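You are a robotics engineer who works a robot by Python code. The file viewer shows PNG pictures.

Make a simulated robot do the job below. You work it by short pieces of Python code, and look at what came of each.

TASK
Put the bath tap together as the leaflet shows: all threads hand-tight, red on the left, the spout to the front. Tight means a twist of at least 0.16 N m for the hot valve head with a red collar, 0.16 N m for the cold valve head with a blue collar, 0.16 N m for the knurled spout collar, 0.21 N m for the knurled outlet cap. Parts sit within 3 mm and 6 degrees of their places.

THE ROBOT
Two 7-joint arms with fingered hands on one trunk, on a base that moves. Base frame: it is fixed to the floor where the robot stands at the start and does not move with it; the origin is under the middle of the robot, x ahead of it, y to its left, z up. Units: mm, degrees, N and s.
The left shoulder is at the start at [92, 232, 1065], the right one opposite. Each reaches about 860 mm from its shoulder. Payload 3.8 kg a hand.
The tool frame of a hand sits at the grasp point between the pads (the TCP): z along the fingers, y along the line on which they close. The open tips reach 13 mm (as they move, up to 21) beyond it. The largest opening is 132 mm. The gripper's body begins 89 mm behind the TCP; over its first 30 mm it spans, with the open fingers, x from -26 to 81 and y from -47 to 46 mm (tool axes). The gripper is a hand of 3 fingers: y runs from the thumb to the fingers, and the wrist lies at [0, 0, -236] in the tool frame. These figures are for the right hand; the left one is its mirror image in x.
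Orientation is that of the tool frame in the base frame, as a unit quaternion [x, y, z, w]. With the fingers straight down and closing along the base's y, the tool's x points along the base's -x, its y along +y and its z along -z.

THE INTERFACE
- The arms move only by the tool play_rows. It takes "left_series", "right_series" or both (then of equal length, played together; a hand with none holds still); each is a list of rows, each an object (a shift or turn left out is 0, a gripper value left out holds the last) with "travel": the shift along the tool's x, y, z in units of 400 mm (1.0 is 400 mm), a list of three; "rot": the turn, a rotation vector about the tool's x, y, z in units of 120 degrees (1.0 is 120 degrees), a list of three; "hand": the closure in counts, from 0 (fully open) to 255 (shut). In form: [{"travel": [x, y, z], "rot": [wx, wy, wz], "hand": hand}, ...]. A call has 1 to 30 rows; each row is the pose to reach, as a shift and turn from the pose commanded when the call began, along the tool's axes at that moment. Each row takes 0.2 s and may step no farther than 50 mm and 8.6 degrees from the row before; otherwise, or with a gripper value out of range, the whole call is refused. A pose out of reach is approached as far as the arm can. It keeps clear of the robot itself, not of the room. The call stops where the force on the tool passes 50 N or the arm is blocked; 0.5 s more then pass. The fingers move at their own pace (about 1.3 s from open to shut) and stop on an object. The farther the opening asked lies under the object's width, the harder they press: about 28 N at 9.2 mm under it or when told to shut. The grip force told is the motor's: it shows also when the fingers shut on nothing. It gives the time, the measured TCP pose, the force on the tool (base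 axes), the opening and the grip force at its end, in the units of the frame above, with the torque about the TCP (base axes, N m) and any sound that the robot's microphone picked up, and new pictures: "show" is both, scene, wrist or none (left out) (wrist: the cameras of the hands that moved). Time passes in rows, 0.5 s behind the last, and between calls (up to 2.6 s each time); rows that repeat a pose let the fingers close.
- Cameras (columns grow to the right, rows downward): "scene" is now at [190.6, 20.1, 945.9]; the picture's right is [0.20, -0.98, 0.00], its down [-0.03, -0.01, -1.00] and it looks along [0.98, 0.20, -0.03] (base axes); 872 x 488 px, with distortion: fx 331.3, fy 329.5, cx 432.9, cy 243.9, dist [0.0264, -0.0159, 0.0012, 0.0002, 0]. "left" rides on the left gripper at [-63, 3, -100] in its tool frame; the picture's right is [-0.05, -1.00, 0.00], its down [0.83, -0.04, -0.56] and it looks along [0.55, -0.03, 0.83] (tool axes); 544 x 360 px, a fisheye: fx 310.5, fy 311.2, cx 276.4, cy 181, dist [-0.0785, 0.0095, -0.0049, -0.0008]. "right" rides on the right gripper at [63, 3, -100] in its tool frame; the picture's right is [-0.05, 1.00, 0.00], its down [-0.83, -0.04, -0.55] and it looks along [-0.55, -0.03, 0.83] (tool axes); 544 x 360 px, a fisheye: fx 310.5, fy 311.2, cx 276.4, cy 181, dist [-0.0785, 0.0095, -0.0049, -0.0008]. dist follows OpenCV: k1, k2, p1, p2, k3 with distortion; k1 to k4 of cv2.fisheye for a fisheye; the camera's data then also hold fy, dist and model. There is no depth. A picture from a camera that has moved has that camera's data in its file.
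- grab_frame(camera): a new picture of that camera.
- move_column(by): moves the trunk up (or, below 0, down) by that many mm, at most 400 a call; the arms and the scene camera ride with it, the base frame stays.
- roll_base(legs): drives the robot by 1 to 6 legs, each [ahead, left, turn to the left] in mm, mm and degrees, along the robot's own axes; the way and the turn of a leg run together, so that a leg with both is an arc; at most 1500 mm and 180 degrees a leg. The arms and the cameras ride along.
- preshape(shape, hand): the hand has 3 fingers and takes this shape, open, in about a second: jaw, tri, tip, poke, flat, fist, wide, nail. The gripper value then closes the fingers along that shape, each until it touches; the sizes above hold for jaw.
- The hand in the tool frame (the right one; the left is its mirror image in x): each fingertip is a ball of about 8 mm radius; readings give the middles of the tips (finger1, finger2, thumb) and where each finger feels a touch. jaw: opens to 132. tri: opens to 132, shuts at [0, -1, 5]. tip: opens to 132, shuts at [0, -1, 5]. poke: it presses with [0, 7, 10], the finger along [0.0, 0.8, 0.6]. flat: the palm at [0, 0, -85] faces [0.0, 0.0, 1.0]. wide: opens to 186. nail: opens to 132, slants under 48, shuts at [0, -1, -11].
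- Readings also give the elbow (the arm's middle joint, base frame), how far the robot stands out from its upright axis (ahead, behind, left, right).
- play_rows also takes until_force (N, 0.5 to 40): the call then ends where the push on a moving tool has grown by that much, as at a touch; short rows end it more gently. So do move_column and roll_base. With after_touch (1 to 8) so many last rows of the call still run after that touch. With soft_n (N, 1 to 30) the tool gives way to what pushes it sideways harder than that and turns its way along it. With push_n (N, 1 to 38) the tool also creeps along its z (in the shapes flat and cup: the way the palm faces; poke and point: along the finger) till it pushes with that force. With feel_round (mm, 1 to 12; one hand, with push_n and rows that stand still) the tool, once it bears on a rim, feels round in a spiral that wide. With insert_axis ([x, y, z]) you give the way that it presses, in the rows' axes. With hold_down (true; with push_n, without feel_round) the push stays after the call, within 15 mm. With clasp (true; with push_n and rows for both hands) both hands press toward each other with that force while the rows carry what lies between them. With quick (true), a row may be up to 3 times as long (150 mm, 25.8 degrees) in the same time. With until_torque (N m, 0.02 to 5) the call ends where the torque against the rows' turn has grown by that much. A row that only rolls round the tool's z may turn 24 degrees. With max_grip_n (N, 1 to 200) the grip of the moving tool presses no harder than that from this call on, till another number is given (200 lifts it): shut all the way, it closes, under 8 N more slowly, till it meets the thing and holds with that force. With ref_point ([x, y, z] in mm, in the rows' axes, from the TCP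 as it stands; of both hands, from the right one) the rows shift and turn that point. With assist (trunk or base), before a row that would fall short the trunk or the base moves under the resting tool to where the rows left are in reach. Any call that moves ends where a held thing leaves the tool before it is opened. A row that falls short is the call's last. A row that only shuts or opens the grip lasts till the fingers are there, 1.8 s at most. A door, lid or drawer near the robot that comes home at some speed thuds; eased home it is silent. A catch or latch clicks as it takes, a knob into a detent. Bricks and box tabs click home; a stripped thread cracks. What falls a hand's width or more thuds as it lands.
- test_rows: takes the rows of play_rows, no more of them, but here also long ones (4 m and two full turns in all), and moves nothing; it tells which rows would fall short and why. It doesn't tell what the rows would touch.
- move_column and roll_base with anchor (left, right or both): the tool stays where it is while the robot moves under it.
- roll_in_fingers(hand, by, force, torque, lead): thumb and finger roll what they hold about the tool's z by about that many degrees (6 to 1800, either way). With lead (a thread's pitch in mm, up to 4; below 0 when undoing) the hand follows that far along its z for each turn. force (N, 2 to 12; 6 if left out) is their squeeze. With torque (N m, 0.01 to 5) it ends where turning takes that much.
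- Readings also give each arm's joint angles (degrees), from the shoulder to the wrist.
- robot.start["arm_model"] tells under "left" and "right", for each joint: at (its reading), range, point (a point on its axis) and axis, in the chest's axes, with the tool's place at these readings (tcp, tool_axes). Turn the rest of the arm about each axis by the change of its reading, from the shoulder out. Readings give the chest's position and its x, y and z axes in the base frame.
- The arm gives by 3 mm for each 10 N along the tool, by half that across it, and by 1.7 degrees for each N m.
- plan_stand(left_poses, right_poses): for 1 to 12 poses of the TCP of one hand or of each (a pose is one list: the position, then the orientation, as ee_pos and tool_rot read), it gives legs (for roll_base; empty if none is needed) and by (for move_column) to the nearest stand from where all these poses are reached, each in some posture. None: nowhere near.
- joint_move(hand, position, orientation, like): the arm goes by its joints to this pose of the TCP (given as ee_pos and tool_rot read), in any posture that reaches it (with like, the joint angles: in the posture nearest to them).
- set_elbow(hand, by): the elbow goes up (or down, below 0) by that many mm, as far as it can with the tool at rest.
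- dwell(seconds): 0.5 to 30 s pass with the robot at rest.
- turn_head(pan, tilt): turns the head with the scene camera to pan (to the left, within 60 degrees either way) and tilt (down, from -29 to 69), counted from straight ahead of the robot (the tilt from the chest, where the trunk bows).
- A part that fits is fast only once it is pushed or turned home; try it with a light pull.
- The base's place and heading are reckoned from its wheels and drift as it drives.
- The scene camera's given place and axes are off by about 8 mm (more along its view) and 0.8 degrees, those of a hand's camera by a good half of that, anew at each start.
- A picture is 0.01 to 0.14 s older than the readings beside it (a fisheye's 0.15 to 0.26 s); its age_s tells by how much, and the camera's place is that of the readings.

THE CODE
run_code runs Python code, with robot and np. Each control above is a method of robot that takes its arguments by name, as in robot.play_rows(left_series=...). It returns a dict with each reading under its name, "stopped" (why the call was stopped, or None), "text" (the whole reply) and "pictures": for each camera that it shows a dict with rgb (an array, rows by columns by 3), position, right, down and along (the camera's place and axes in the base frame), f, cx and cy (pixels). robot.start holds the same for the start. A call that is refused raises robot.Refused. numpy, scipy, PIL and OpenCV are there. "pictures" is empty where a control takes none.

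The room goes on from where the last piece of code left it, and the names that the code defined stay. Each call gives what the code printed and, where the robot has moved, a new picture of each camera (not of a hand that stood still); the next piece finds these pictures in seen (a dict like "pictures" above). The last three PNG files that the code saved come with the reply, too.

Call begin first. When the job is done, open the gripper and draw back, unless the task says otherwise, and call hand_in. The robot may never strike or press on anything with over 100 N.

Request:
begin()

```text
The code runs in /workdir/runs/start0.
clock: 0.0
left_ee_pos: [511.4, 197.9, 1125.7]
left_tool_rot: [0.0, 1.0, 0.0, -0.001]
left_force: [-0.4, -0.1, -0.3]
left_wrist_torque: [-0.01, 0.01, 0.02]
left_finger_gap: 131.9
left_finger_force: 0.1
left_shape: jaw
left_fingertips: [[-11.7, 73.9, 5.4], [12.2, 73.2, 4.9], [0.1, -74.9, 4.0]]
left_joint angles: [144.9, 66.1, -75.8, 79.2, -64.7, 115.2, -38.5]
left_elbow: [326.5, 386.5, 1222.0]
right_ee_pos: [405.1, -170.5, 1087.0]
right_tool_rot: [0.001, 1.0, 0.0, 0.001]
right_force: [-0.5, -0.4, -0.8]
right_wrist_torque: [0.01, -0.01, 0.01]
right_finger_gap: 132.0
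right_finger_force: 0.1
right_shape: jaw
right_fingertips: [[12.0, 73.5, 4.9], [-11.5, 74.1, 5.2], [-0.9, -74.9, 3.6]]
right_joint angles: [132.2, 70.9, -54.6, 108.0, 122.2, -115.2, -12.0]
right_elbow: [326.7, -422.7, 1184.1]
trunk travel left (down, up): [-350.0, 132.0]
robot x, y, heading: [-2.1, -3.1, 0.0]
stands out: [599.0, 280.0, 457.0, 494.0]
chest position: [46.7, 0.6, 1049.4]
chest axes: [[0.874, 0.0, -0.4859], [0.0, 1.0, 0.0], [0.4859, 0.0, 0.874]]
head pan, tilt: [11.4, 1.8]
at 0 s; pictures: scene, right, left
```

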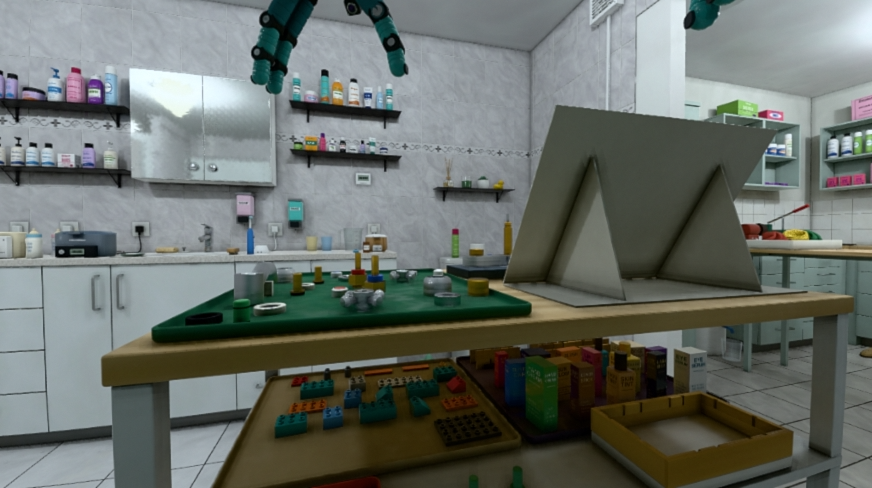

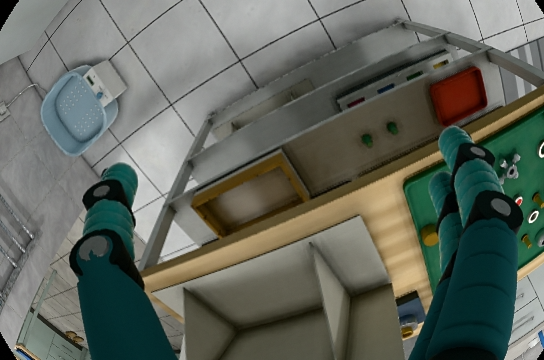

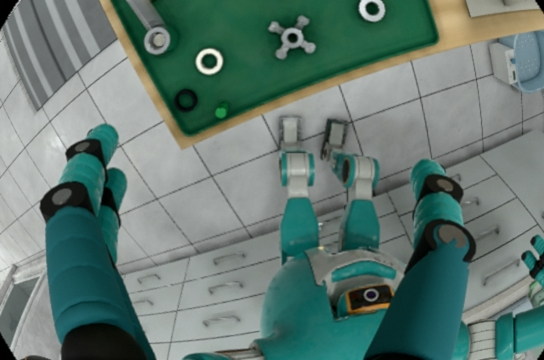

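```python
import pprint
s=robot.start
for k,v in s.items():
    if k=='pictures':
        for c,p in v.items():
            print(c,{kk:(vv if kk!='rgb' else vv.shape) for kk,vv in p.items()})
    else:
        print(k, v)
print([m for m in dir(robot) if not m.startswith('_')])
```

```text
stopped None
text clock: 0.0
left_ee_pos: [511.4, 197.9, 1125.7]
left_tool_rot: [0.0, 1.0, 0.0, -0.001]
left_force: [-0.4, -0.1, -0.3]
left_wrist_torque: [-0.01, 0.01, 0.02]
left_finger_gap: 131.9
left_finger_force: 0.1
left_shape: jaw
left_fingertips: [[-11.7, 73.9, 5.4], [12.2, 73.2, 4.9], [0.1, -74.9, 4.0]]
left_joint angles: [144.9, 66.1, -75.8, 79.2, -64.7, 115.2, -38.5]
left_elbow: [326.5, 386.5, 1222.0]
right_ee_pos: [405.1, -170.5, 1087.0]
right_tool_rot: [0.001, 1.0, 0.0, 0.001]
right_force: [-0.5, -0.4, -0.8]
right_wrist_torque: [0.01, -0.01, 0.01]
right_finger_gap: 132.0
right_finger_force: 0.1
right_shape: jaw
right_fingertips: [[12.0, 73.5, 4.9], [-11.5, 74.1, 5.2], [-0.9, -74.9, 3.6]]
right_joint angles: [132.2, 70.9, -54.6, 108.0, 122.2, -115.2, -12.0]
right_elbow: [326.7, -422.7, 1184.1]
trunk travel left (down, up): [-350.0, 132.0]
robot x, y, heading: [-2.1, -3.1, 0.0]
stands out: [599.0, 280.0, 457.0, 494.0]
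chest position: [46.7, 0.6, 1049.4]
chest axes: [[0.874, 0.0, -0.4859], [0.0, 1.0, 0.0], [0.4859, 0.0, 0.874]]
head pan, tilt: [11.4, 1.8]
clock 0.0
left_ee_pos [511.4, 197.9, 1125.7]
left_tool_rot [0.0, 1.0, 0.0, -0.001]
left_force [-0.4, -0.1, -0.3]
left_wrist_torque [-0.01, 0.01, 0.02]
left_finger_gap 131.9
left_finger_force 0.1
left_shape jaw
left_fingertips [[-11.7, 73.9, 5.4], [12.2, 73.2, 4.9], [0.1, -74.9, 4.0]]
left_joint angles [144.9, 66.1, -75.8, 79.2, -64.7, 115.2, -38.5]
left_elbow [326.5, 386.5, 1222.0]
right_ee_pos [405.1, -170.5, 1087.0]
right_tool_rot [0.001, 1.0, 0.0, 0.001]
right_force [-0.5, -0.4, -0.8]
right_wrist_torque [0.01, -0.01, 0.01]
right_finger_gap 132.0
right_finger_force 0.1
right_shape jaw
right_fingertips [[12.0, 73.5, 4.9], [-11.5, 74.1, 5.2], [-0.9, -74.9, 3.6]]
right_joint angles [132.2, 70.9, -54.6, 108.0, 122.2, -115.2, -12.0]
right_elbow [326.7, -422.7, 1184.1]
trunk travel left (down, up) [-350.0, 132.0]
robot x, y, heading [-2.1, -3.1, 0.0]
stands out [599.0, 280.0, 457.0, 494.0]
chest position [46.7, 0.6, 1049.4]
chest axes [[0.874, 0.0, -0.4859], [0.0, 1.0, 0.0], [0.4859, 0.0, 0.874]]
head pan, tilt [11.4, 1.8]
scene {'position': array([190.6,  20.1, 945.9]), 'right': array([ 0.1979, -0.9802,  0.    ]), 'down': array([-0.0305, -0.0062, -0.9995]), 'along': array([ 0.9797,  0.1978, -0.0311]), 'f': 331.3, 'cx': 432.9, 'cy': 243.9, 'fy': 329.5, 'dist': array([ 0.0264, -0.0159,  0.0012,  0.0002,  0.    ]), 'model': 'radial', 'age_s': 0.029, 'rgb': (488, 872, 3)}
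right {'position': array([ 342.8, -166.9, 1188.1]), 'right': array([5.340e-02, 9.986e-01, 8.000e-04]), 'down': array([ 0.8303, -0.0449,  0.5554]), 'along': array([ 0.5546, -0.029 , -0.8315]), 'f': 310.5, 'cx': 276.4, 'cy': 181.0, 'fy': 311.2, 'dist': array([-0.0785,  0.0095, -0.0049, -0.0008]), 'model': 'fisheye', 'age_s': 0.222, 'rgb': (360, 544, 3)}
left {'position': array([ 573.9,  203.1, 1224.8]), 'right': array([ 0.0511, -0.9986, -0.0017]), 'down': array([-0.8304, -0.0434,  0.5555]), 'along': array([-0.5548, -0.027 , -0.8315]), 'f': 310.5, 'cx': 276.4, 'cy': 181.0, 'fy': 311.2, 'dist': array([-0.0785,  0.0095, -0.0049, -0.0008]), 'model': 'fisheye', 'age_s': 0.188, 'rgb': (360, 544, 3)}
arm_model {'left': {'at': [144.88, 66.05, -75.78, 79.23, -64.66, 115.16, -38.51], 'range': [[-66.0, 170.0], [-23.0, 147.0], [-147.0, 147.0], [2.0, 144.0], [-164.0, 164.0], [-115.0, 115.0], [-172.0, 172.0]], 'point': [[20.0, 173.9, 0.0], [31.7, 231.9, 35.4], [68.3, 286.2, 106.7], [160.2, 388.2, 288.2], [197.3, 341.6, 368.2], [255.1, 198.3, 498.9], [281.8, 198.3, 450.8]], 'axis': [[0.0, -0.9553, -0.2955], [-0.8179, -0.17, 0.5496], [-0.3785, -0.5605, -0.7366], [0.8993, -0.0343, -0.4359], [-0.2859, 0.7082, -0.6456], [0.6839, 0.6227, 0.3802], [-0.486, 0.0001, 0.874]], 'slides': [False, False, False, False, False, False, False], 'tcp': [370.0, 198.2, 292.3], 'tool_axes': [[-0.874, -0.0001, -0.486], [0.0, 1.0, -0.0001], [0.486, -0.0001, -0.874]]}, 'right': {'at': [132.16, 70.92, -54.63, 108.03, 122.24, -115.17, -11.97], 'range': [[-66.0, 170.0], [-23.0, 147.0], [-147.0, 147.0], [2.0, 144.0], [-164.0, 164.0], [-115.0, 115.0], [-172.0, 172.0]], 'point': [[20.0, -173.9, 0.0], [35.1, -232.8, 32.6], [77.5, -296.0, 92.3], [179.4, -422.1, 252.1], [188.7, -349.6, 319.9], [180.2, -170.5, 413.8], [206.9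, -170.5, 365.7]], 'axis': [[0.0, -0.9553, 0.2955], [0.6712, -0.219, -0.7081], [0.4385, -0.6529, 0.6176], [-0.8933, -0.2411, 0.3794], [-0.0419, 0.8849, 0.4639], [0.8551, -0.2084, 0.4748], [0.4856, 0.0006, -0.8742]], 'slides': [False, False, False, False, False, False, False], 'tcp': [295.0, -170.4, 207.2], 'tool_axes': [[-0.8742, 0.0011, -0.4856], [0.0007, 1.0, 0.0011], [0.4856, 0.0006, -0.8742]]}}
['Refused', 'start']
at 0 s; pictures: none, as the robot has not moved
```

```python
import numpy as np, cv2
from scipy.spatial.transform import Rotation as Rot, Slerp
from PIL import Image
np.set_printoptions(precision=2,suppress=True,linewidth=160)
ST=dict(robot.start)
def upd(r):
    for k,v in r.items():
        if k not in('pictures',): ST[k]=v
    return r
def save(name,img,scale=1):
    if scale!=1: img=cv2.resize(img,None,fx=scale,fy=scale,interpolation=cv2.INTER_CUBIC)
    Image.fromarray(img).save(name)
def ray(p,u,v):
    K=np.array([[p['f'],0,p['cx']],[0,p['fy'],p['cy']],[0,0,1.]])
    pt=np.array([[[u,v]]],float)
    if p['model']=='fisheye': n=cv2.fisheye.undistortPoints(pt,K,np.array(p['dist'],float))[0,0]
    else: n=cv2.undistortPoints(pt,K,np.array(p['dist'],float))[0,0]
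    d=n[0]*np.array(p['right'])+n[1]*np.array(p['down'])+np.array(p['along'])
    return np.array(p['position'],float),d/np.linalg.norm(d)
def onz(p,u,v,z):
    o,d=ray(p,u,v); return o+d*(z-o[2])/d[2]
def proj(p,X):
    X=np.atleast_2d(np.array(X,float))-np.array(p['position'])
    c=np.stack([X@np.array(p['right']),X@np.array(p['down']),X@np.array(p['along'])],1)
    if p['model']=='fisheye':
        r=np.hypot(c[:,0],c[:,1]); th=np.arctan2(r,c[:,2]); k=p['dist']
        td=th*(1+k[0]*th**2+k[1]*th**4+k[2]*th**6+k[3]*th**8); s=td/np.maximum(r,1e-9)
        return np.stack([p['f']*c[:,0]*s+p['cx'],p['fy']*c[:,1]*s+p['cy']],1)
    x=c[:,0]/c[:,2];y=c[:,1]/c[:,2];k=p['dist'];r2=x*x+y*y
    rad=1+k[0]*r2+k[1]*r2**2+k[4]*r2**3
    xd=x*rad+2*k[2]*x*y+k[3]*(r2+2*x*x);yd=y*rad+k[2]*(r2+2*y*y)+2*k[3]*x*y
    return np.stack([p['f']*xd+p['cx'],p['fy']*yd+p['cy']],1)
def tri(obs):
    A=np.zeros((3,3));b=np.zeros(3);rs=[]
    for p,u,v in obs:
        o,d=ray(p,u,v);M=np.eye(3)-np.outer(d,d);A+=M;b+=M@o;rs.append((o,M))
    X=np.linalg.solve(A,b)
    return X,[round(float(np.linalg.norm(M@(X-o))),1) for o,M in rs]
PICS={}
PICS['s0']=robot.start['pictures']['scene'];PICS['l0']=robot.start['pictures']['left'];PICS['r0']=robot.start['pictures']['right']
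ims=[]
for i,(pan,tilt) in enumerate([(60,15),(-60,15),(0,25)]):
    r=upd(robot.turn_head(pan=pan,tilt=tilt))
    PICS['h%d'%i]=r['pictures']['scene']
    save('h%d.png'%i,r['pictures']['scene']['rgb'])
print(r['text'])
```

```text
clock: 4.5
left_ee_pos: [511.4, 197.8, 1125.7]
left_tool_rot: [0.0, 1.0, 0.0, -0.001]
left_force: [-0.4, -0.4, 0.1]
left_wrist_torque: [0.01, 0.02, 0.01]
left_finger_gap: 131.9
left_finger_force: 0.1
left_shape: jaw
left_fingertips: [[-11.7, 73.9, 5.4], [12.2, 73.2, 4.9], [0.1, -74.9, 4.0]]
left_joint angles: [144.9, 66.1, -75.8, 79.2, -64.7, 115.2, -38.5]
left_elbow: [326.5, 386.5, 1222.0]
right_ee_pos: [405.1, -170.6, 1086.9]
right_tool_rot: [0.001, 1.0, 0.0, 0.001]
right_force: [0.2, -0.3, 0.0]
right_wrist_torque: [-0.03, 0.05, -0.02]
right_finger_gap: 132.0
right_finger_force: 0.0
right_shape: jaw
right_fingertips: [[12.0, 73.5, 4.9], [-11.5, 74.1, 5.2], [-0.9, -74.9, 3.6]]
right_joint angles: [132.2, 70.9, -54.6, 108.0, 122.2, -115.2, -12.0]
right_elbow: [326.7, -422.7, 1184.1]
trunk travel left (down, up): [-350.0, 132.0]
robot x, y, heading: [-2.1, -3.1, 0.0]
stands out: [599.0, 280.0, 457.0, 494.0]
chest position: [46.7, 0.6, 1049.4]
chest axes: [[0.874, 0.0, -0.4859], [0.0, 1.0, 0.0], [0.4859, 0.0, 0.874]]
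head pan, tilt: [0.0, 25.0]
at 4 s; pictures: scene, h0.png, h1.png, h2.png
```

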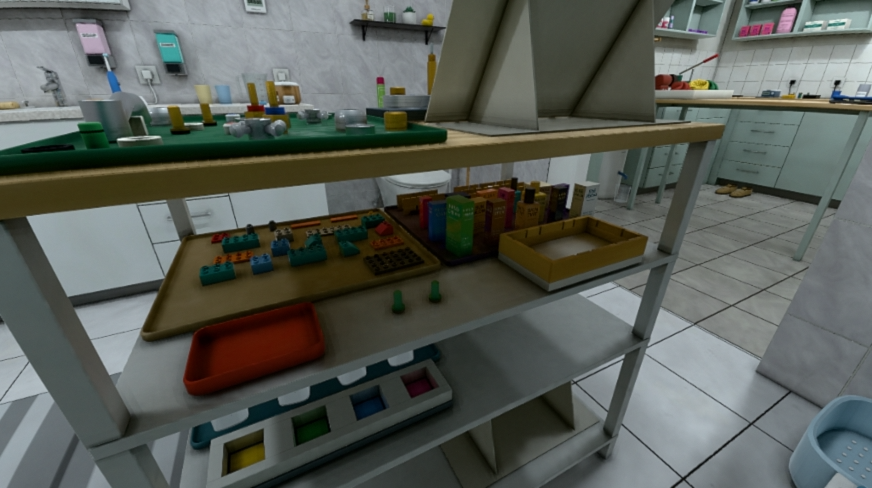

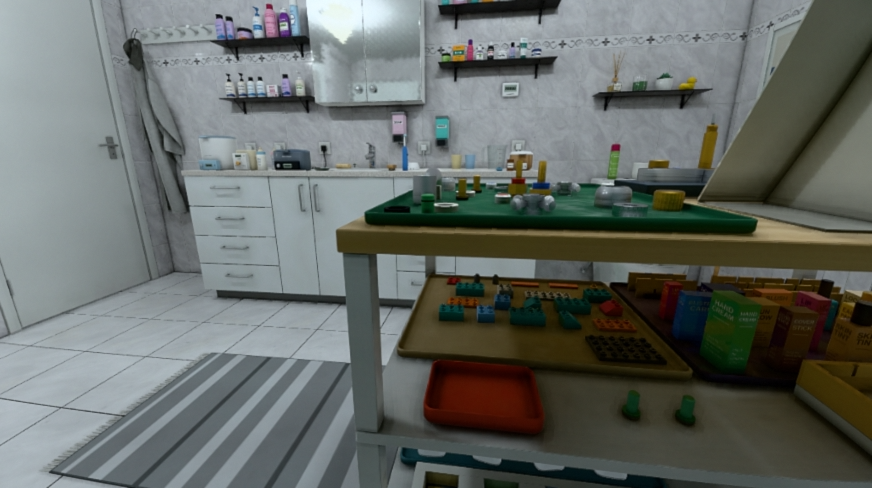

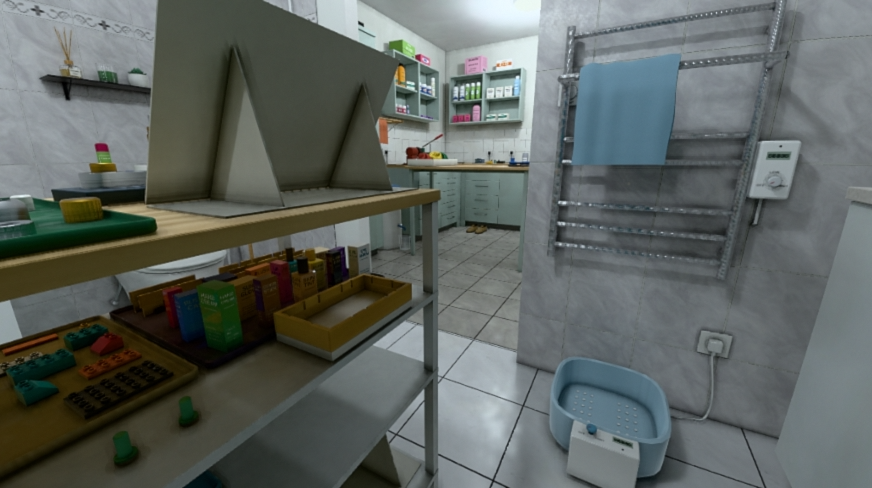

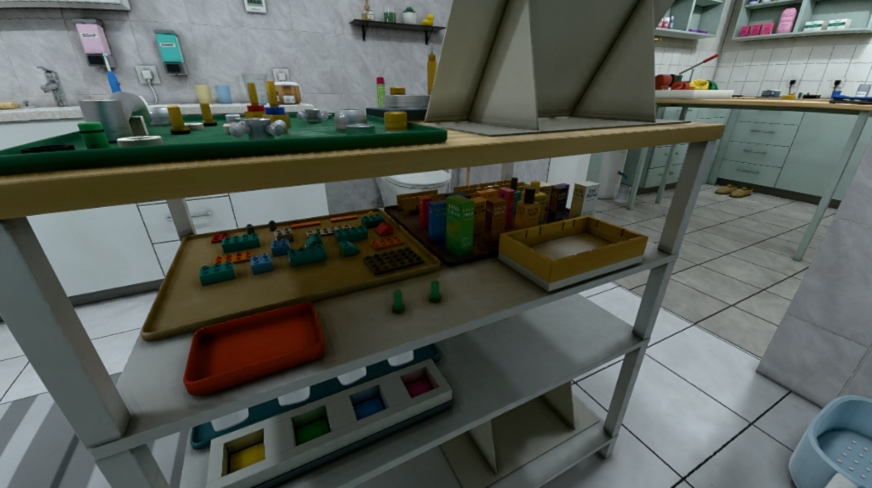

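```python
for k in ['h0','h1','h2']: print(k,PICS[k]['position'],PICS[k]['along'],PICS[k]['right'])
r=upd(robot.move_column(by=130)); print(r['text'])
r=upd(robot.turn_head(pan=15,tilt=25)); p=r['pictures']['scene'];PICS['h3']=p
print(p['position'],p['along'])
save('h3.png',p['rgb'],2)
```

```text
h0 [176.8  58.6 922.1] [ 0.8   0.55 -0.26] [ 0.57 -0.82  0.  ]
h1 [176.9 -58.3 922.1] [ 0.8  -0.54 -0.26] [-0.56 -0.83  0.  ]
h2 [193.    0.1 904.3] [ 0.91  0.   -0.42] [ 0. -1.  0.]
clock: 6.7
left_ee_pos: [515.1, 197.4, 1250.9]
left_tool_rot: [0.0, 1.0, 0.0, -0.003]
left_force: [0.0, 0.3, -0.3]
left_wrist_torque: [0.02, 0.06, 0.02]
left_finger_gap: 131.9
left_finger_force: 0.1
left_shape: jaw
left_fingertips: [[-11.7, 73.9, 5.4], [12.2, 73.2, 4.9], [0.1, -74.9, 4.0]]
left_joint angles: [118.0, 51.5, -71.6, 59.9, -72.8, 115.1, -50.9]
left_elbow: [291.9, 343.8, 1357.7]
right_ee_pos: [407.6, -170.5, 1212.6]
right_tool_rot: [0.001, 1.0, 0.001, -0.004]
right_force: [-0.9, -0.1, -0.4]
right_wrist_torque: [0.01, 0.01, 0.0]
right_finger_gap: 132.0
right_finger_force: 0.0
right_shape: jaw
right_fingertips: [[12.0, 73.5, 4.9], [-11.5, 74.1, 5.2], [-0.9, -74.9, 3.6]]
right_joint angles: [106.3, 60.3, -54.4, 95.7, 113.0, -115.1, -22.8]
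right_elbow: [281.5, -401.9, 1314.7]
trunk travel left (down, up): [-480.0, 2.0]
robot x, y, heading: [-2.1, -3.1, 0.0]
stands out: [603.0, 280.0, 411.0, 476.0]
chest position: [-16.2, -0.3, 1183.8]
chest axes: [[0.9918, 0.0, -0.1278], [0.0, 1.0, 0.0], [0.1278, 0.0, 0.9918]]
head pan, tilt: [0.0, 25.0]
[ 206.4   26.5 1070.7] [ 0.88  0.24 -0.42]
at 8 s; pictures: scene, right, left, h3.png
```

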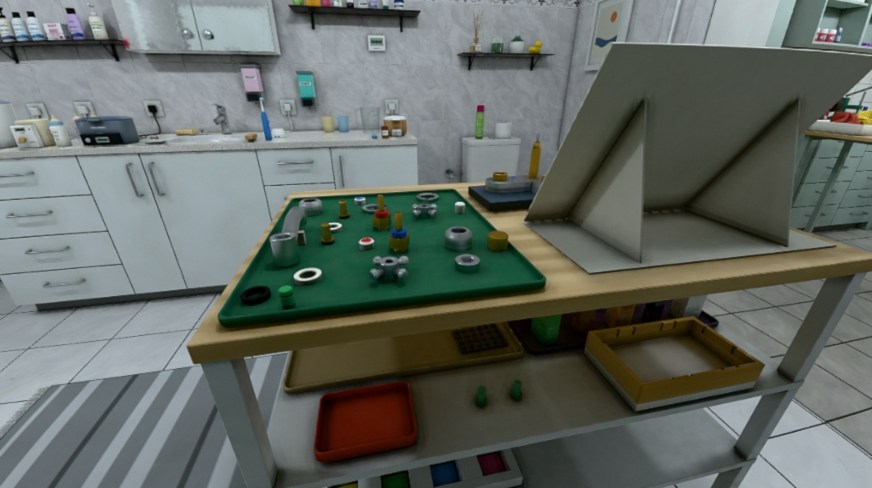

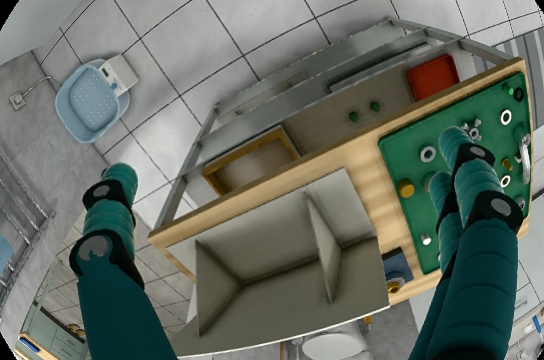

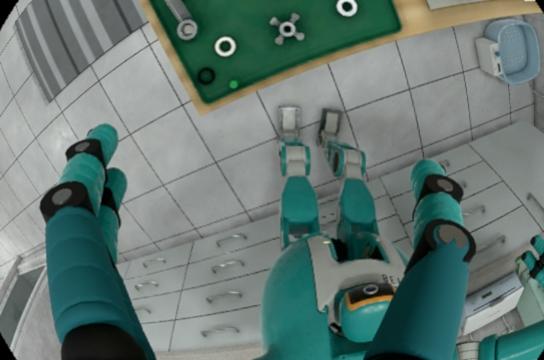

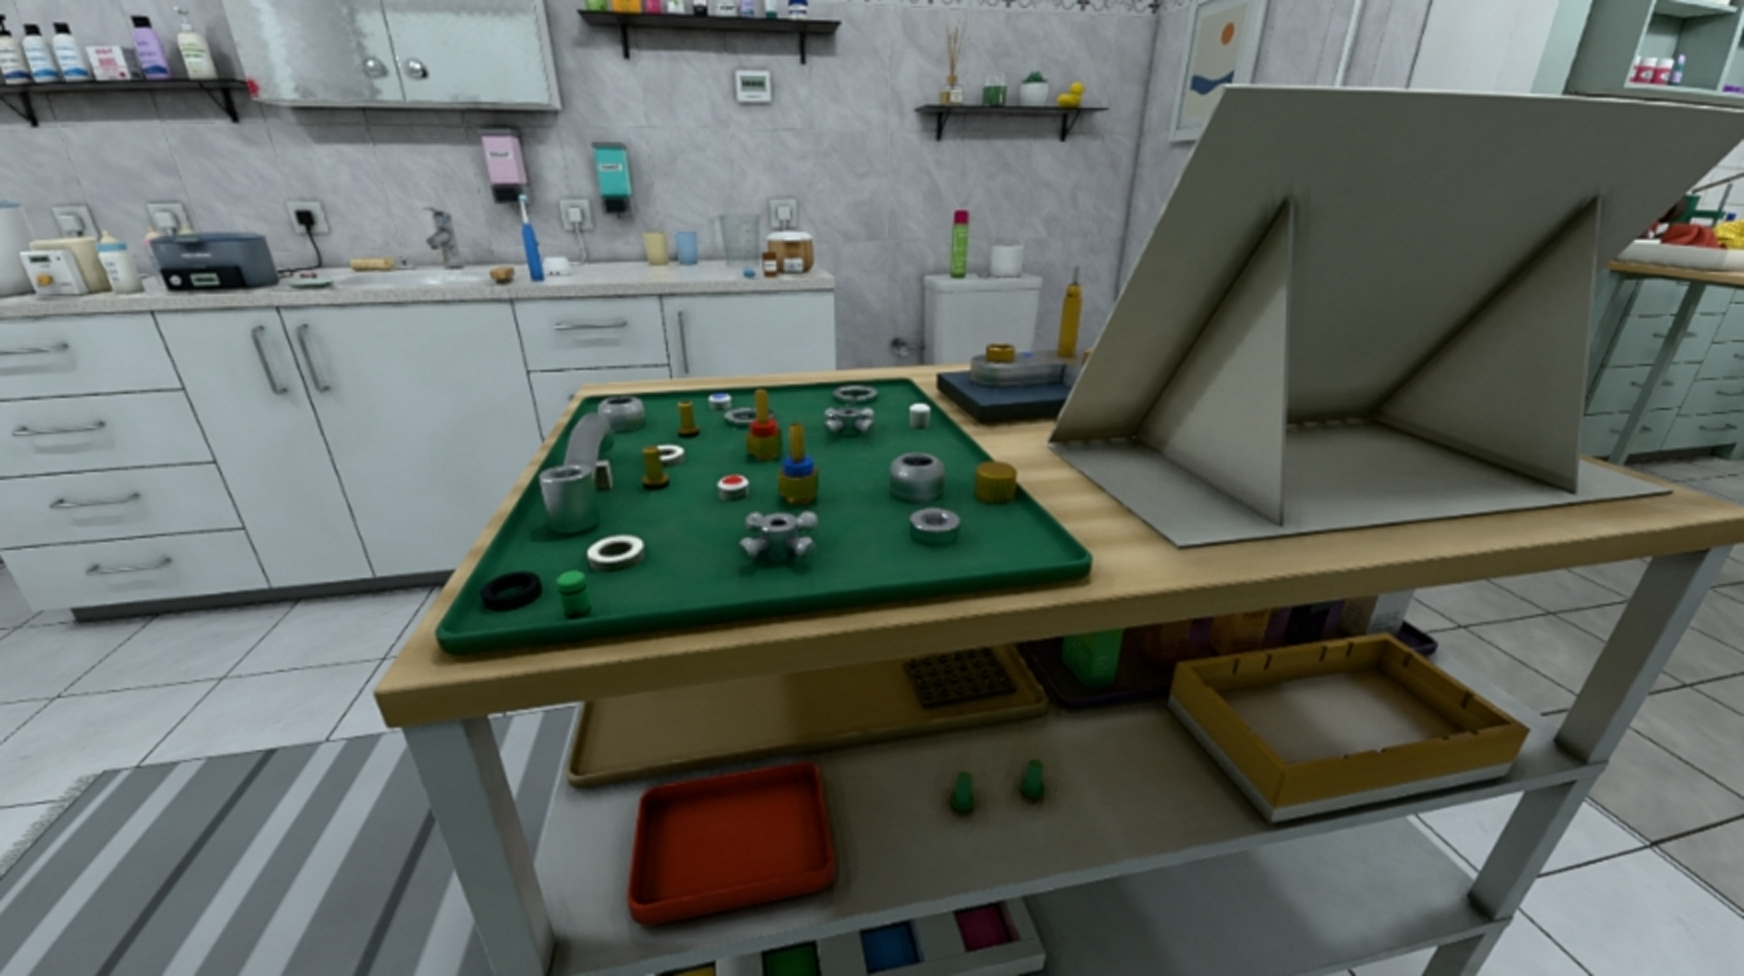

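```python
c1=tri([(PICS['s0'],102,357),(PICS['h3'],188,346),(PICS['h0'],337,230)]);print(c1)
c2=tri([(PICS['s0'],853,296),(PICS['h1'],439,190),(PICS['h2'],724,124)]);print(c2)
z=c1[0][2]
p=PICS['h3']
for n,(u,v) in dict(farleft=(291,193),tray_nl=(220,322),tray_nr=(545,281),tray_fr=(457,190),fixture_a=(470,195),fixture_b=(490,211),sl=(590,273),sl2=(526,222),sr=(835,246)).items():
    print(n,onz(p,u,v,z))
for n,(u,v) in dict(cab_l=(36,311),cab_m=(222,293),rug_a=(48,387),rug_b=(280,354)).items():
    print(n,onz(p,u,v,0))
p=PICS['h0']
for n,(u,v) in dict(cab_l=(217,297),cab_m=(345,304),door_r=(160,278),door_l=(5,335),corner=(175,272),rug_a=(212,353),rug_b=(50,471)).items():
    print(n,onz(p,u,v,0))
p=PICS['h1']
for n,(u,v) in dict(wall=(517,360),wall2=(778,437),cab=(772,480)).items():
    print(n,onz(p,u,v,0))
```

```text
(array([380.98, 308.81, 853.61]), [1.5, 0.4, 1.0])
(array([ 813.35, -509.48,  847.94]), [3.1, 4.0, 1.1])
farleft [842.31 537.26 853.61]
tray_nl [416.57 308.76 853.61]
tray_nr [586.71 -15.85 853.61]
tray_fr [968.2  171.92 853.61]
fixture_a [934.78 135.13 853.61]
fixture_b [835.42  79.12 853.61]
sl [623.   -72.72 853.61]
sl2 [791.54   9.83 853.61]
sr [ 811.11 -447.35  853.61]
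cab_l [1062.84 2445.9     0.  ]
cab_m [1461.35 1624.44    0.  ]
rug_a [ 731.87 1747.6     0.  ]
rug_b [1127.13  977.67    0.  ]
cab_l [1063.76 2417.73    0.  ]
cab_m [1467.3  1624.84    0.  ]
door_r [ 986.66 3167.52    0.  ]
door_l [ 185.85 2825.48    0.  ]
corner [1106.48 3233.29    0.  ]
rug_a [ 743.34 1731.33    0.  ]
rug_b [ 169.84 1456.52    0.  ]
wall [ 1073.73 -1141.24     0.  ]
wall2 [  280.29 -1536.7      0.  ]
cab [  247.58 -1307.62     0.  ]
at 8 s; pictures: none, as the robot has not moved
```

```python
p=seen['left']
for n,(u,v) in dict(c1=(130,262),c2=(260,222),c3=(470,140)).items():
    X=onz(p,u,v,0);print(n,X, X[:2]@[0.884,0.467],X[:2]@[-0.467,0.884])
print(tri([(PICS['s0'],556,105),(PICS['h3'],612,43)]))
r=upd(robot.turn_head(pan=0,tilt=25))
r=upd(robot.roll_base(legs=[[0,0,27.8],[0,750,0]]));print(r['text'])
```

```text
c1 [-1109.41  1205.38     0.  ] -417.8080497671442 1583.6526489227024
c2 [-617.42  232.33    0.  ] -437.3009245710762 493.71361746738546
c3 [  14.16 -945.85    0.  ] -429.194939297258 -842.7491064146831
(array([ 657.18,  -50.52, 1115.84]), [0.2, 0.2])
clock: 17.5
left_ee_pos: [37.4, 1082.1, 1254.1]
left_tool_rot: [-0.231, 0.973, 0.0, 0.0]
left_force: [0.4, 0.6, -1.4]
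left_wrist_torque: [0.01, 0.0, 0.02]
left_finger_gap: 131.9
left_finger_force: 0.0
left_shape: jaw
left_fingertips: [[-11.7, 73.9, 5.4], [12.2, 73.2, 4.9], [0.1, -74.9, 4.0]]
left_joint angles: [118.2, 51.8, -71.5, 60.4, -72.7, 115.1, -50.6]
left_elbow: [-229.0, 1113.0, 1356.7]
right_ee_pos: [106.9, 706.9, 1217.4]
right_tool_rot: [-0.23, 0.973, 0.0, -0.001]
right_force: [0.1, 0.2, 0.8]
right_wrist_torque: [0.0, 0.0, -0.05]
right_finger_gap: 132.0
right_finger_force: 0.1
right_shape: jaw
right_fingertips: [[12.0, 73.5, 4.9], [-11.5, 74.1, 5.2], [-0.9, -74.9, 3.6]]
right_joint angles: [106.5, 60.4, -54.3, 95.8, 113.1, -115.3, -22.7]
right_elbow: [96.5, 443.3, 1316.0]
trunk travel left (down, up): [-481.0, 1.0]
robot x, y, heading: [-330.4, 675.2, 26.9]
stands out: [599.0, 280.0, 412.0, 477.0]
chest position: [-345.9, 669.6, 1182.7]
chest axes: [[0.8866, 0.4451, -0.126], [-0.4486, 0.8937, 0.0004], [0.1128, 0.0561, 0.992]]
head pan, tilt: [0.1, 25.0]
at 18 s; pictures: scene, right, left
```

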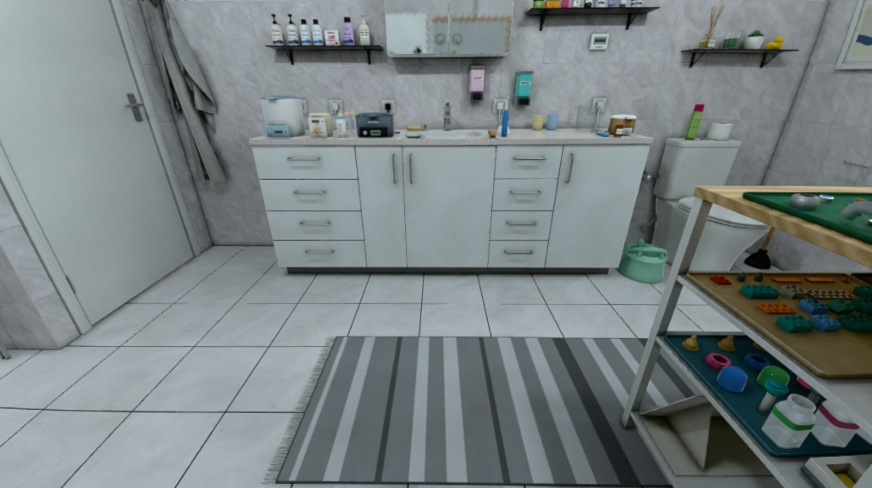

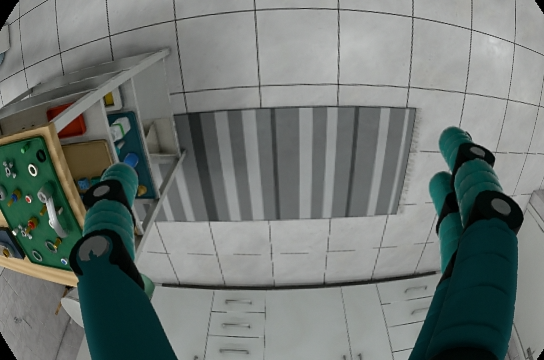

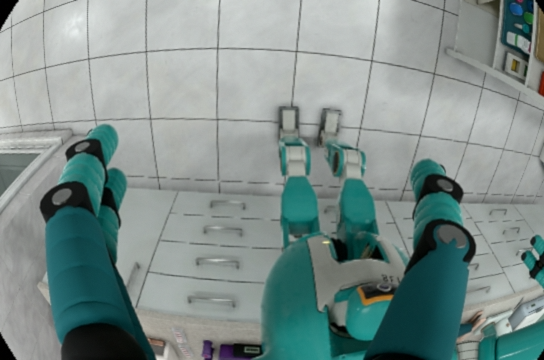

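```python
A=np.array([0.884,0.467]);B=np.array([-0.467,0.884])
p=seen['scene']
for n,(u,v) in dict(c1=(287,273),c2=(607,273),leg=(626,426),pot=(645,283),toilet=(715,295)).items():
    X=onz(p,u,v,0);print(n,X, X[:2]@A,X[:2]@B)
r=upd(robot.roll_base(legs=[[1430,0,0],[0,0,-90]]));print(r['text'])
```

```text
c1 [1093.55 2442.08    0.  ] 2107.1517951531096 1648.1103807489258
c2 [2015.18  610.21    0.  ] 2066.3923540081387 -401.66089136694313
leg [863.71 525.39   0.  ] 1008.8786275963158 61.08586507340553
pot [1984.66  403.36    0.  ] 1942.810329848036 -570.2618879014628
toilet [2015.18   58.3     0.  ] 1808.6443717787595 -889.5492309863461
clock: 28.4
left_ee_pos: [1382.4, 1001.8, 1253.9]
left_tool_rot: [0.487, 0.873, 0.001, 0.0]
left_force: [-0.1, -0.2, 0.1]
left_wrist_torque: [-0.02, 0.01, -0.02]
left_finger_gap: 131.9
left_finger_force: 0.0
left_shape: jaw
left_fingertips: [[-11.7, 73.9, 5.4], [12.2, 73.2, 4.9], [0.1, -74.9, 4.0]]
left_joint angles: [118.2, 51.7, -71.5, 60.4, -72.7, 115.1, -50.6]
left_elbow: [1390.0, 1267.4, 1357.3]
right_ee_pos: [1013.1, 898.9, 1216.6]
right_tool_rot: [0.488, 0.873, 0.001, -0.001]
right_force: [-0.5, 0.7, -0.6]
right_wrist_torque: [-0.01, 0.01, 0.0]
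right_finger_gap: 132.0
right_finger_force: 0.2
right_shape: jaw
right_fingertips: [[12.0, 73.5, 4.9], [-11.5, 74.1, 5.2], [-0.9, -74.9, 3.6]]
right_joint angles: [106.5, 60.4, -54.3, 95.8, 113.1, -115.2, -22.7]
right_elbow: [745.5, 884.2, 1313.1]
trunk travel left (down, up): [-481.0, 1.0]
robot x, y, heading: [946.5, 1330.7, -58.3]
stands out: [599.0, 280.0, 412.0, 476.0]
chest position: [936.6, 1347.8, 1182.6]
chest axes: [[0.5207, -0.8444, -0.126], [0.8512, 0.5249, -0.0001], [0.0662, -0.1072, 0.992]]
head pan, tilt: [0.1, 25.0]
at 28 s; pictures: scene, right, left
```

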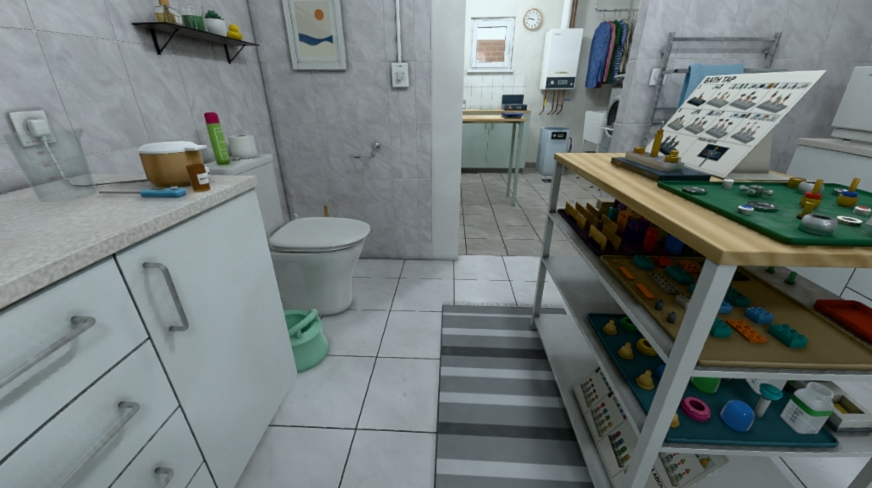

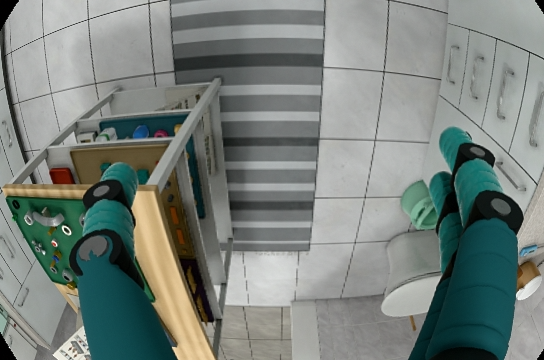

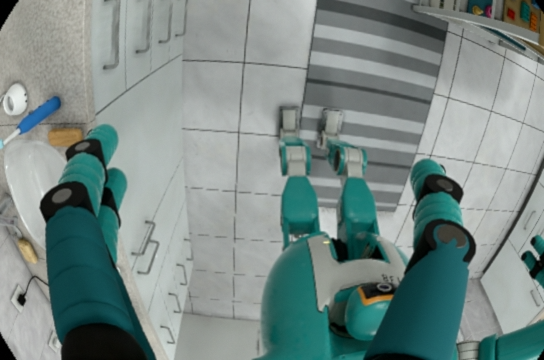

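```python
p=seen['scene']
c1=onz(p,721,250,852);c2=onz(p,555,154,852);print(c1,c2)
d=(c2-c1)[:2];print(np.degrees(np.arctan2(d[1],d[0])),np.linalg.norm(d))
r1=onz(p,436,486,0);r2=onz(p,443,306,0);d=(r2-r1)[:2];print(np.degrees(np.arctan2(d[1],d[0])))
def rel(X):
    x,y,h=ST['robot x, y, heading'];h=np.radians(h);d=np.array(X[:2])-[x,y]
    return np.array([d[0]*np.cos(h)+d[1]*np.sin(h),-d[0]*np.sin(h)+d[1]*np.cos(h)])
print(rel(c1),rel(c2),rel(onz(p,655,165,870)),rel(onz(p,325,357,0)),rel(onz(p,297,375,0)))
```

```text
[926.21 546.76 852.  ] [1335.54 -168.07  852.  ]
-60.20349153300404 823.731175769269
-61.20350623981118
[ 656.32 -429.2 ] [1479.6  -456.56] [1186.79 -645.8 ] [1323.37  474.6 ] [1222.94  559.45]
at 28 s; pictures: none, as the robot has not moved
```

```python
r=upd(robot.roll_base(legs=[[1130,-20,0],[0,0,-92]]));print(r['text'])
p=r['pictures']['scene'];PICS['f0']=p
save('a.png',p['rgb'],2)
```

```text
clock: 38.0
left_ee_pos: [1171.9, -81.3, 1255.4]
left_tool_rot: [0.963, 0.27, 0.0, -0.001]
left_force: [-0.8, -0.2, -0.9]
left_wrist_torque: [-0.02, -0.01, -0.01]
left_finger_gap: 131.9
left_finger_force: 0.1
left_shape: jaw
left_fingertips: [[-11.7, 73.9, 5.4], [12.2, 73.2, 4.9], [0.1, -74.9, 4.0]]
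left_joint angles: [118.2, 51.7, -71.5, 60.3, -72.7, 115.1, -50.6]
left_elbow: [1437.4, -90.3, 1356.2]
right_ee_pos: [1071.0, 287.5, 1216.7]
right_tool_rot: [0.963, 0.27, 0.001, 0.001]
right_force: [-0.2, -0.5, -0.2]
right_wrist_torque: [-0.03, 0.0, 0.01]
right_finger_gap: 132.0
right_finger_force: 0.0
right_shape: jaw
right_fingertips: [[12.0, 73.5, 4.9], [-11.5, 74.1, 5.2], [-0.9, -74.9, 3.6]]
right_joint angles: [106.5, 60.4, -54.3, 95.8, 113.1, -115.2, -22.8]
right_elbow: [1058.0, 554.4, 1315.4]
trunk travel left (down, up): [-481.0, 1.0]
robot x, y, heading: [1504.7, 354.0, -148.8]
stands out: [599.0, 280.0, 412.0, 476.0]
chest position: [1518.5, 362.4, 1183.0]
chest axes: [[-0.8473, -0.5159, -0.126], [0.5201, -0.8541, 0.0001], [-0.1076, -0.0654, 0.992]]
head pan, tilt: [0.1, 25.0]
at 38 s; pictures: scene, right, left, a.png
```

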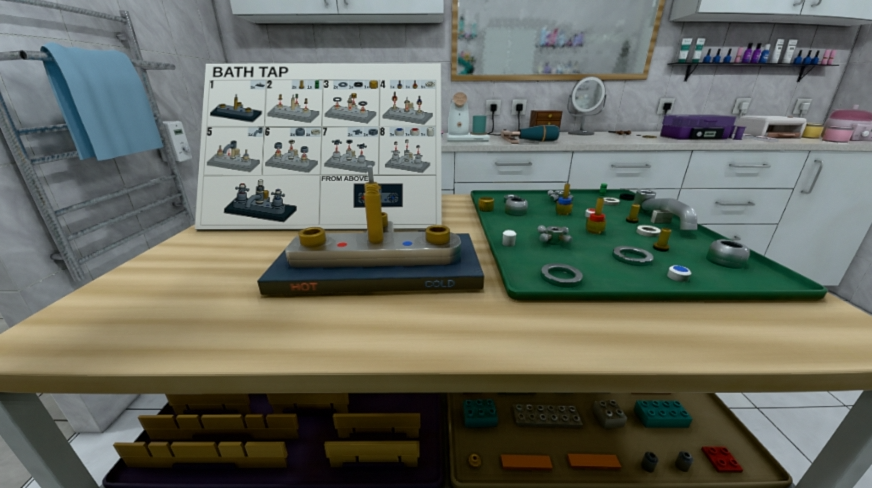

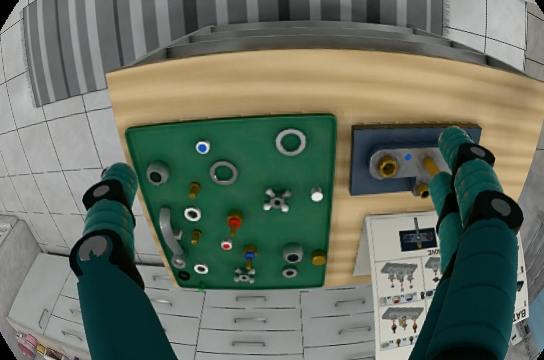

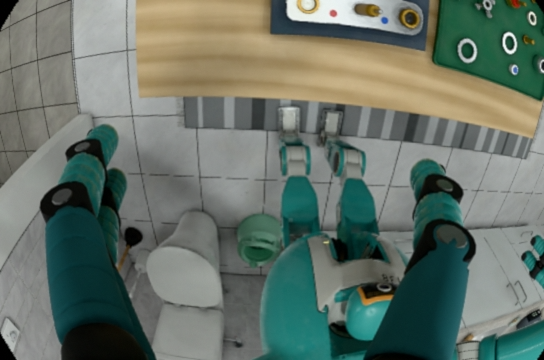

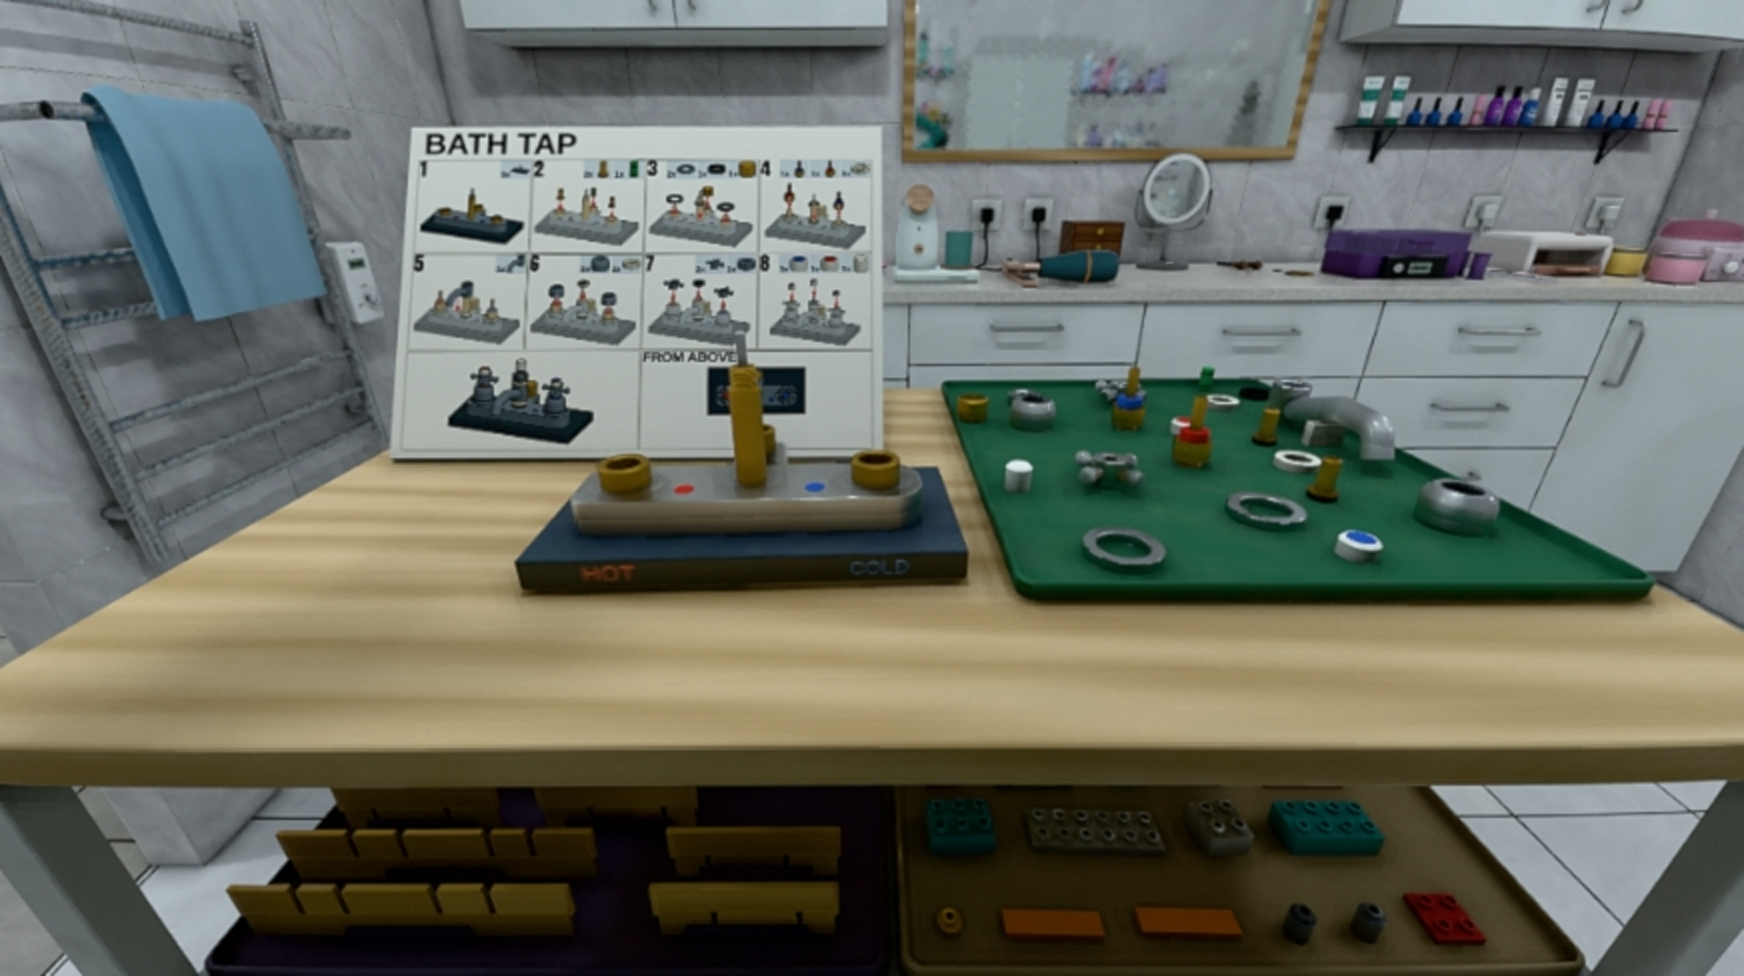

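```python
x0,y0,h0=ST['robot x, y, heading']
RW=Rot.from_euler('z',h0,degrees=True).as_matrix(); OW=np.array([x0,y0,0.])
def toW(X): return RW.T@(np.array(X,float)-OW)
def toB(X): return RW@np.array(X,float)+OW
def picW(p):
    q=dict(p); q['position']=toW(p['position'])
    for k in('right','down','along'): q[k]=RW.T@np.array(p[k])
    return q
def pose(h):
    return toW(ST[h+'_ee_pos']), RW.T@Rot.from_quat(ST[h+'_tool_rot']).as_matrix()
def force(h): return RW.T@np.array(ST[h+'_force'])
def torque(h): return RW.T@np.array(ST[h+'_wrist_torque'])
S=picW(seen['scene']);Rr=picW(seen['right']);L=picW(seen['left'])
PICS['S1']=S;PICS['R1']=Rr;PICS['L1']=L
print(pose('left'),pose('right'))
print('body left hole',tri([(S,312,233),(L,308,3)]))
print('body right hole',tri([(S,437,231),(Rr,389,167),(L,410,18)]))
print('blue btn',tri([(S,680,269),(Rr,203,148),(L,514,69)]))
print('ring',tri([(S,561,272),(Rr,291,141),(L,467,50)]))
print('leaflet br',tri([(S,441,229),(Rr,366,216)]))
for n,(u,v) in dict(e1=(20,374),e2=(436,373),e3=(850,371),ll=(196,229),lr=(441,229),b1=(259,296),b2=(483,290),t1=(512,299),t2=(825,297),t3=(472,193)).items():
    print(n,onz(S,u,v,852))
```

```text
(array([ 510.16,  199.94, 1255.4 ]), array([[-1., -0., -0.],
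       [-0.,  1., -0.],
       [ 0., -0., -1.]])) (array([ 405.42, -167.79, 1216.7 ]), array([[-1., -0., -0.],
       [-0.,  1.,  0.],
       [ 0.,  0., -1.]]))
body left hole (array([578.38, 154.77, 911.92]), [5.3, 5.3])
body right hole (array([584.94,   1.87, 915.38]), [4.3, 5.8, 5.4])
blue btn (array([ 558.75, -290.84,  874.72]), [0.9, 7.6, 8.2])
ring (array([ 558.26, -149.33,  870.44]), [1.9, 5.4, 6.5])
leaflet br (array([741.18,  -6.73, 854.25]), [4.4, 4.4])
e1 [416.17 353.05 852.  ]
e2 [418.53  -0.14 852.  ]
e3 [ 421.87 -355.08  852.  ]
ll [739.48 410.64 852.  ]
lr [740.5  -10.45 852.  ]
b1 [534.39 205.05 852.  ]
b2 [547.3  -57.26 852.  ]
t1 [528.6  -87.99 852.  ]
t2 [ 535.34 -451.47  852.  ]
t3 [962.88 -87.08 852.  ]
at 38 s; pictures: none, as the robot has not moved
```

```python
def Rz(a): return Rot.from_euler('z',a,degrees=True).as_matrix()
def Ry(a): return Rot.from_euler('y',a,degrees=True).as_matrix()
def Rx(a): return Rot.from_euler('x',a,degrees=True).as_matrix()
RD=np.diag([-1.,1,-1])
def mkrows(h,P,R=None,step=40,astep=7.5,hand=None,n=None,hold=0,frm=None):
    p0,R0=pose(h) if frm is None else frm
    if R is None: R=R0
    d=R0.T@(np.array(P,float)-p0); rv=Rot.from_matrix(R0.T@R).as_rotvec(degrees=True)
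    if n is None: n=int(max(1,np.ceil(np.linalg.norm(d)/step),np.ceil(np.linalg.norm(rv)/astep)))
    rows=[]
    for i in list(range(1,n+1))+[n]*hold:
        row={'travel':list(map(float,d*i/n/400)),'rot':list(map(float,rv*i/n/120))}
        if hand is not None: row['hand']=hand
        rows.append(row)
    return rows
def play(h,rows,**kw):
    return upd(robot.play_rows(**{h+'_series':rows},**kw))
def brief(h,r=None):
    p,R=pose(h)
    print(h,'p',p,'z',R[:,2],'y',R[:,1],'F',force(h),'T',torque(h),'gap',ST[h+'_finger_gap'],'gf',ST[h+'_finger_force'],'stop',None if r is None else r['stopped'])
STD={'clock','trunk travel left (down, up)','robot x, y, heading','stands out','chest position','chest axes','head pan, tilt'}
def extra(r):
    out=[]
    for l in r['text'].split('\n'):
        k=l.split(':')[0]
        if k in STD or any(k==a+'_'+b for a in('left','right') for b in('ee_pos','tool_rot','force','wrist_torque','finger_gap','finger_force','shape','fingertips','joint angles','elbow')): continue
        out.append(l)
    if out: print('  >>',' | '.join(out))
def go(h,P,R=None,step=40,astep=7.5,hand=None,hold=0,quiet=False,**kw):
    if R is None: R=pose(h)[1]
    for _ in range(4):
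        rows=mkrows(h,P,R,step,astep,hand,hold=hold)
        r=play(h,rows[:30],**kw)
        if len(rows)<=30 or r['stopped']: break
    if not quiet or r['stopped']: brief(h,r); extra(r)
    return r
def test(h,P,R):
    r=robot.test_rows(**{h+'_series':mkrows(h,P,R,n=10)}); print(r['text'] if 'text' in r else r)
def qB(R): return list(map(float,Rot.from_matrix(RW@R).as_quat()))
def jm(h,P,R,like=None):
    kw={} if like is None else {'like':like}
    r=upd(robot.joint_move(hand=h,position=list(map(float,toB(P))),orientation=qB(R),**kw)); brief(h,r); extra(r); print('  joints',ST[h+'_joint angles']); return r
def grab(c):
    r=robot.grab_frame(camera=c); return picW(r['pictures'][c])
CAM={'right':np.array([63,3,-100.]),'left':np.array([-63,3,-100.])}
def tcp_for_cam(h,C,R): return np.array(C,float)-R@CAM[h]
# right hand: camera looking 40 deg below the horizontal
R1=Ry(-16)@RD
print(R1)
for y in (100,300):
    P=tcp_for_cam('right',[680,y,1130],R1);print(P);test('right',P,R1)
R2=Ry(-16)@Rz(180)@RD
for y in (100,300):
    P=tcp_for_cam('left',[680,y,1130],R2);print(P);test('left',P,R2)
```

```text
[[-0.96  0.    0.28]
 [ 0.    1.    0.  ]
 [-0.28  0.   -0.96]]
[ 768.12   97.   1051.24]
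right hand would fall short: row 7, 8, 9, 10 (row 7: the arm is stretched; short by 44.0 mm and 1.0 degrees; no clear posture reaches the last pose from here; it does with the base 141.0 mm ahead and 141.0 to the left; with assist the robot looks for a place from which the rows are in reach)
right fingertips at the last pose, as now bent (base frame): [[944.0, -184.0, 1043.0], [925.0, -196.0, 1049.0], [858.0, -62.0, 1047.0]]
[ 768.12  297.   1051.24]
right hand would fall short: row 5, 6, 7, 8, 9, 10 (row 5: the arm is stretched; short by 8.0 mm and 0.0 degrees; no clear posture reaches the last pose from here; it does with the base 212.0 mm ahead and 212.0 to the left and the trunk moved by -150.0; with assist the robot looks for a place from which the rows are in reach)
right fingertips at the last pose, as now bent (base frame): [[1048.0, -355.0, 1042.0], [1028.0, -367.0, 1049.0], [961.0, -234.0, 1047.0]]
[ 768.12  103.   1051.24]
left hand would fall short: row 7, 8, 9, 10 (row 7: the arm is stretched; short by 30.0 mm and 15.0 degrees; no clear posture reaches the last pose from here; it does with the base 100.0 mm ahead and 0.0 to the left and the trunk moved by -150.0; with assist the robot looks for a place from which the rows are in reach)
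left fingertips at the last pose, as now bent (base frame): [[871.0, -65.0, 1042.0], [851.0, -77.0, 1049.0], [939.0, -198.0, 1047.0]]
[ 768.12  303.   1051.24]
left hand would fall short: row 7, 8, 9, 10 (row 7: the arm is stretched; short by 29.0 mm and 15.0 degrees; no clear posture reaches the last pose from here; it does with the base 100.0 mm ahead and 0.0 to the left and the trunk moved by -150.0; it does with the tool turned by [-16.0, 26.0, 0.0] degrees about the base axes; with assist the robot looks for a place from which the rows are in reach)
left fingertips at the last pose, as now bent (base frame): [[975.0, -236.0, 1043.0], [955.0, -248.0, 1049.0], [1042.0, -369.0, 1047.0]]
at 38 s; pictures: scene
```

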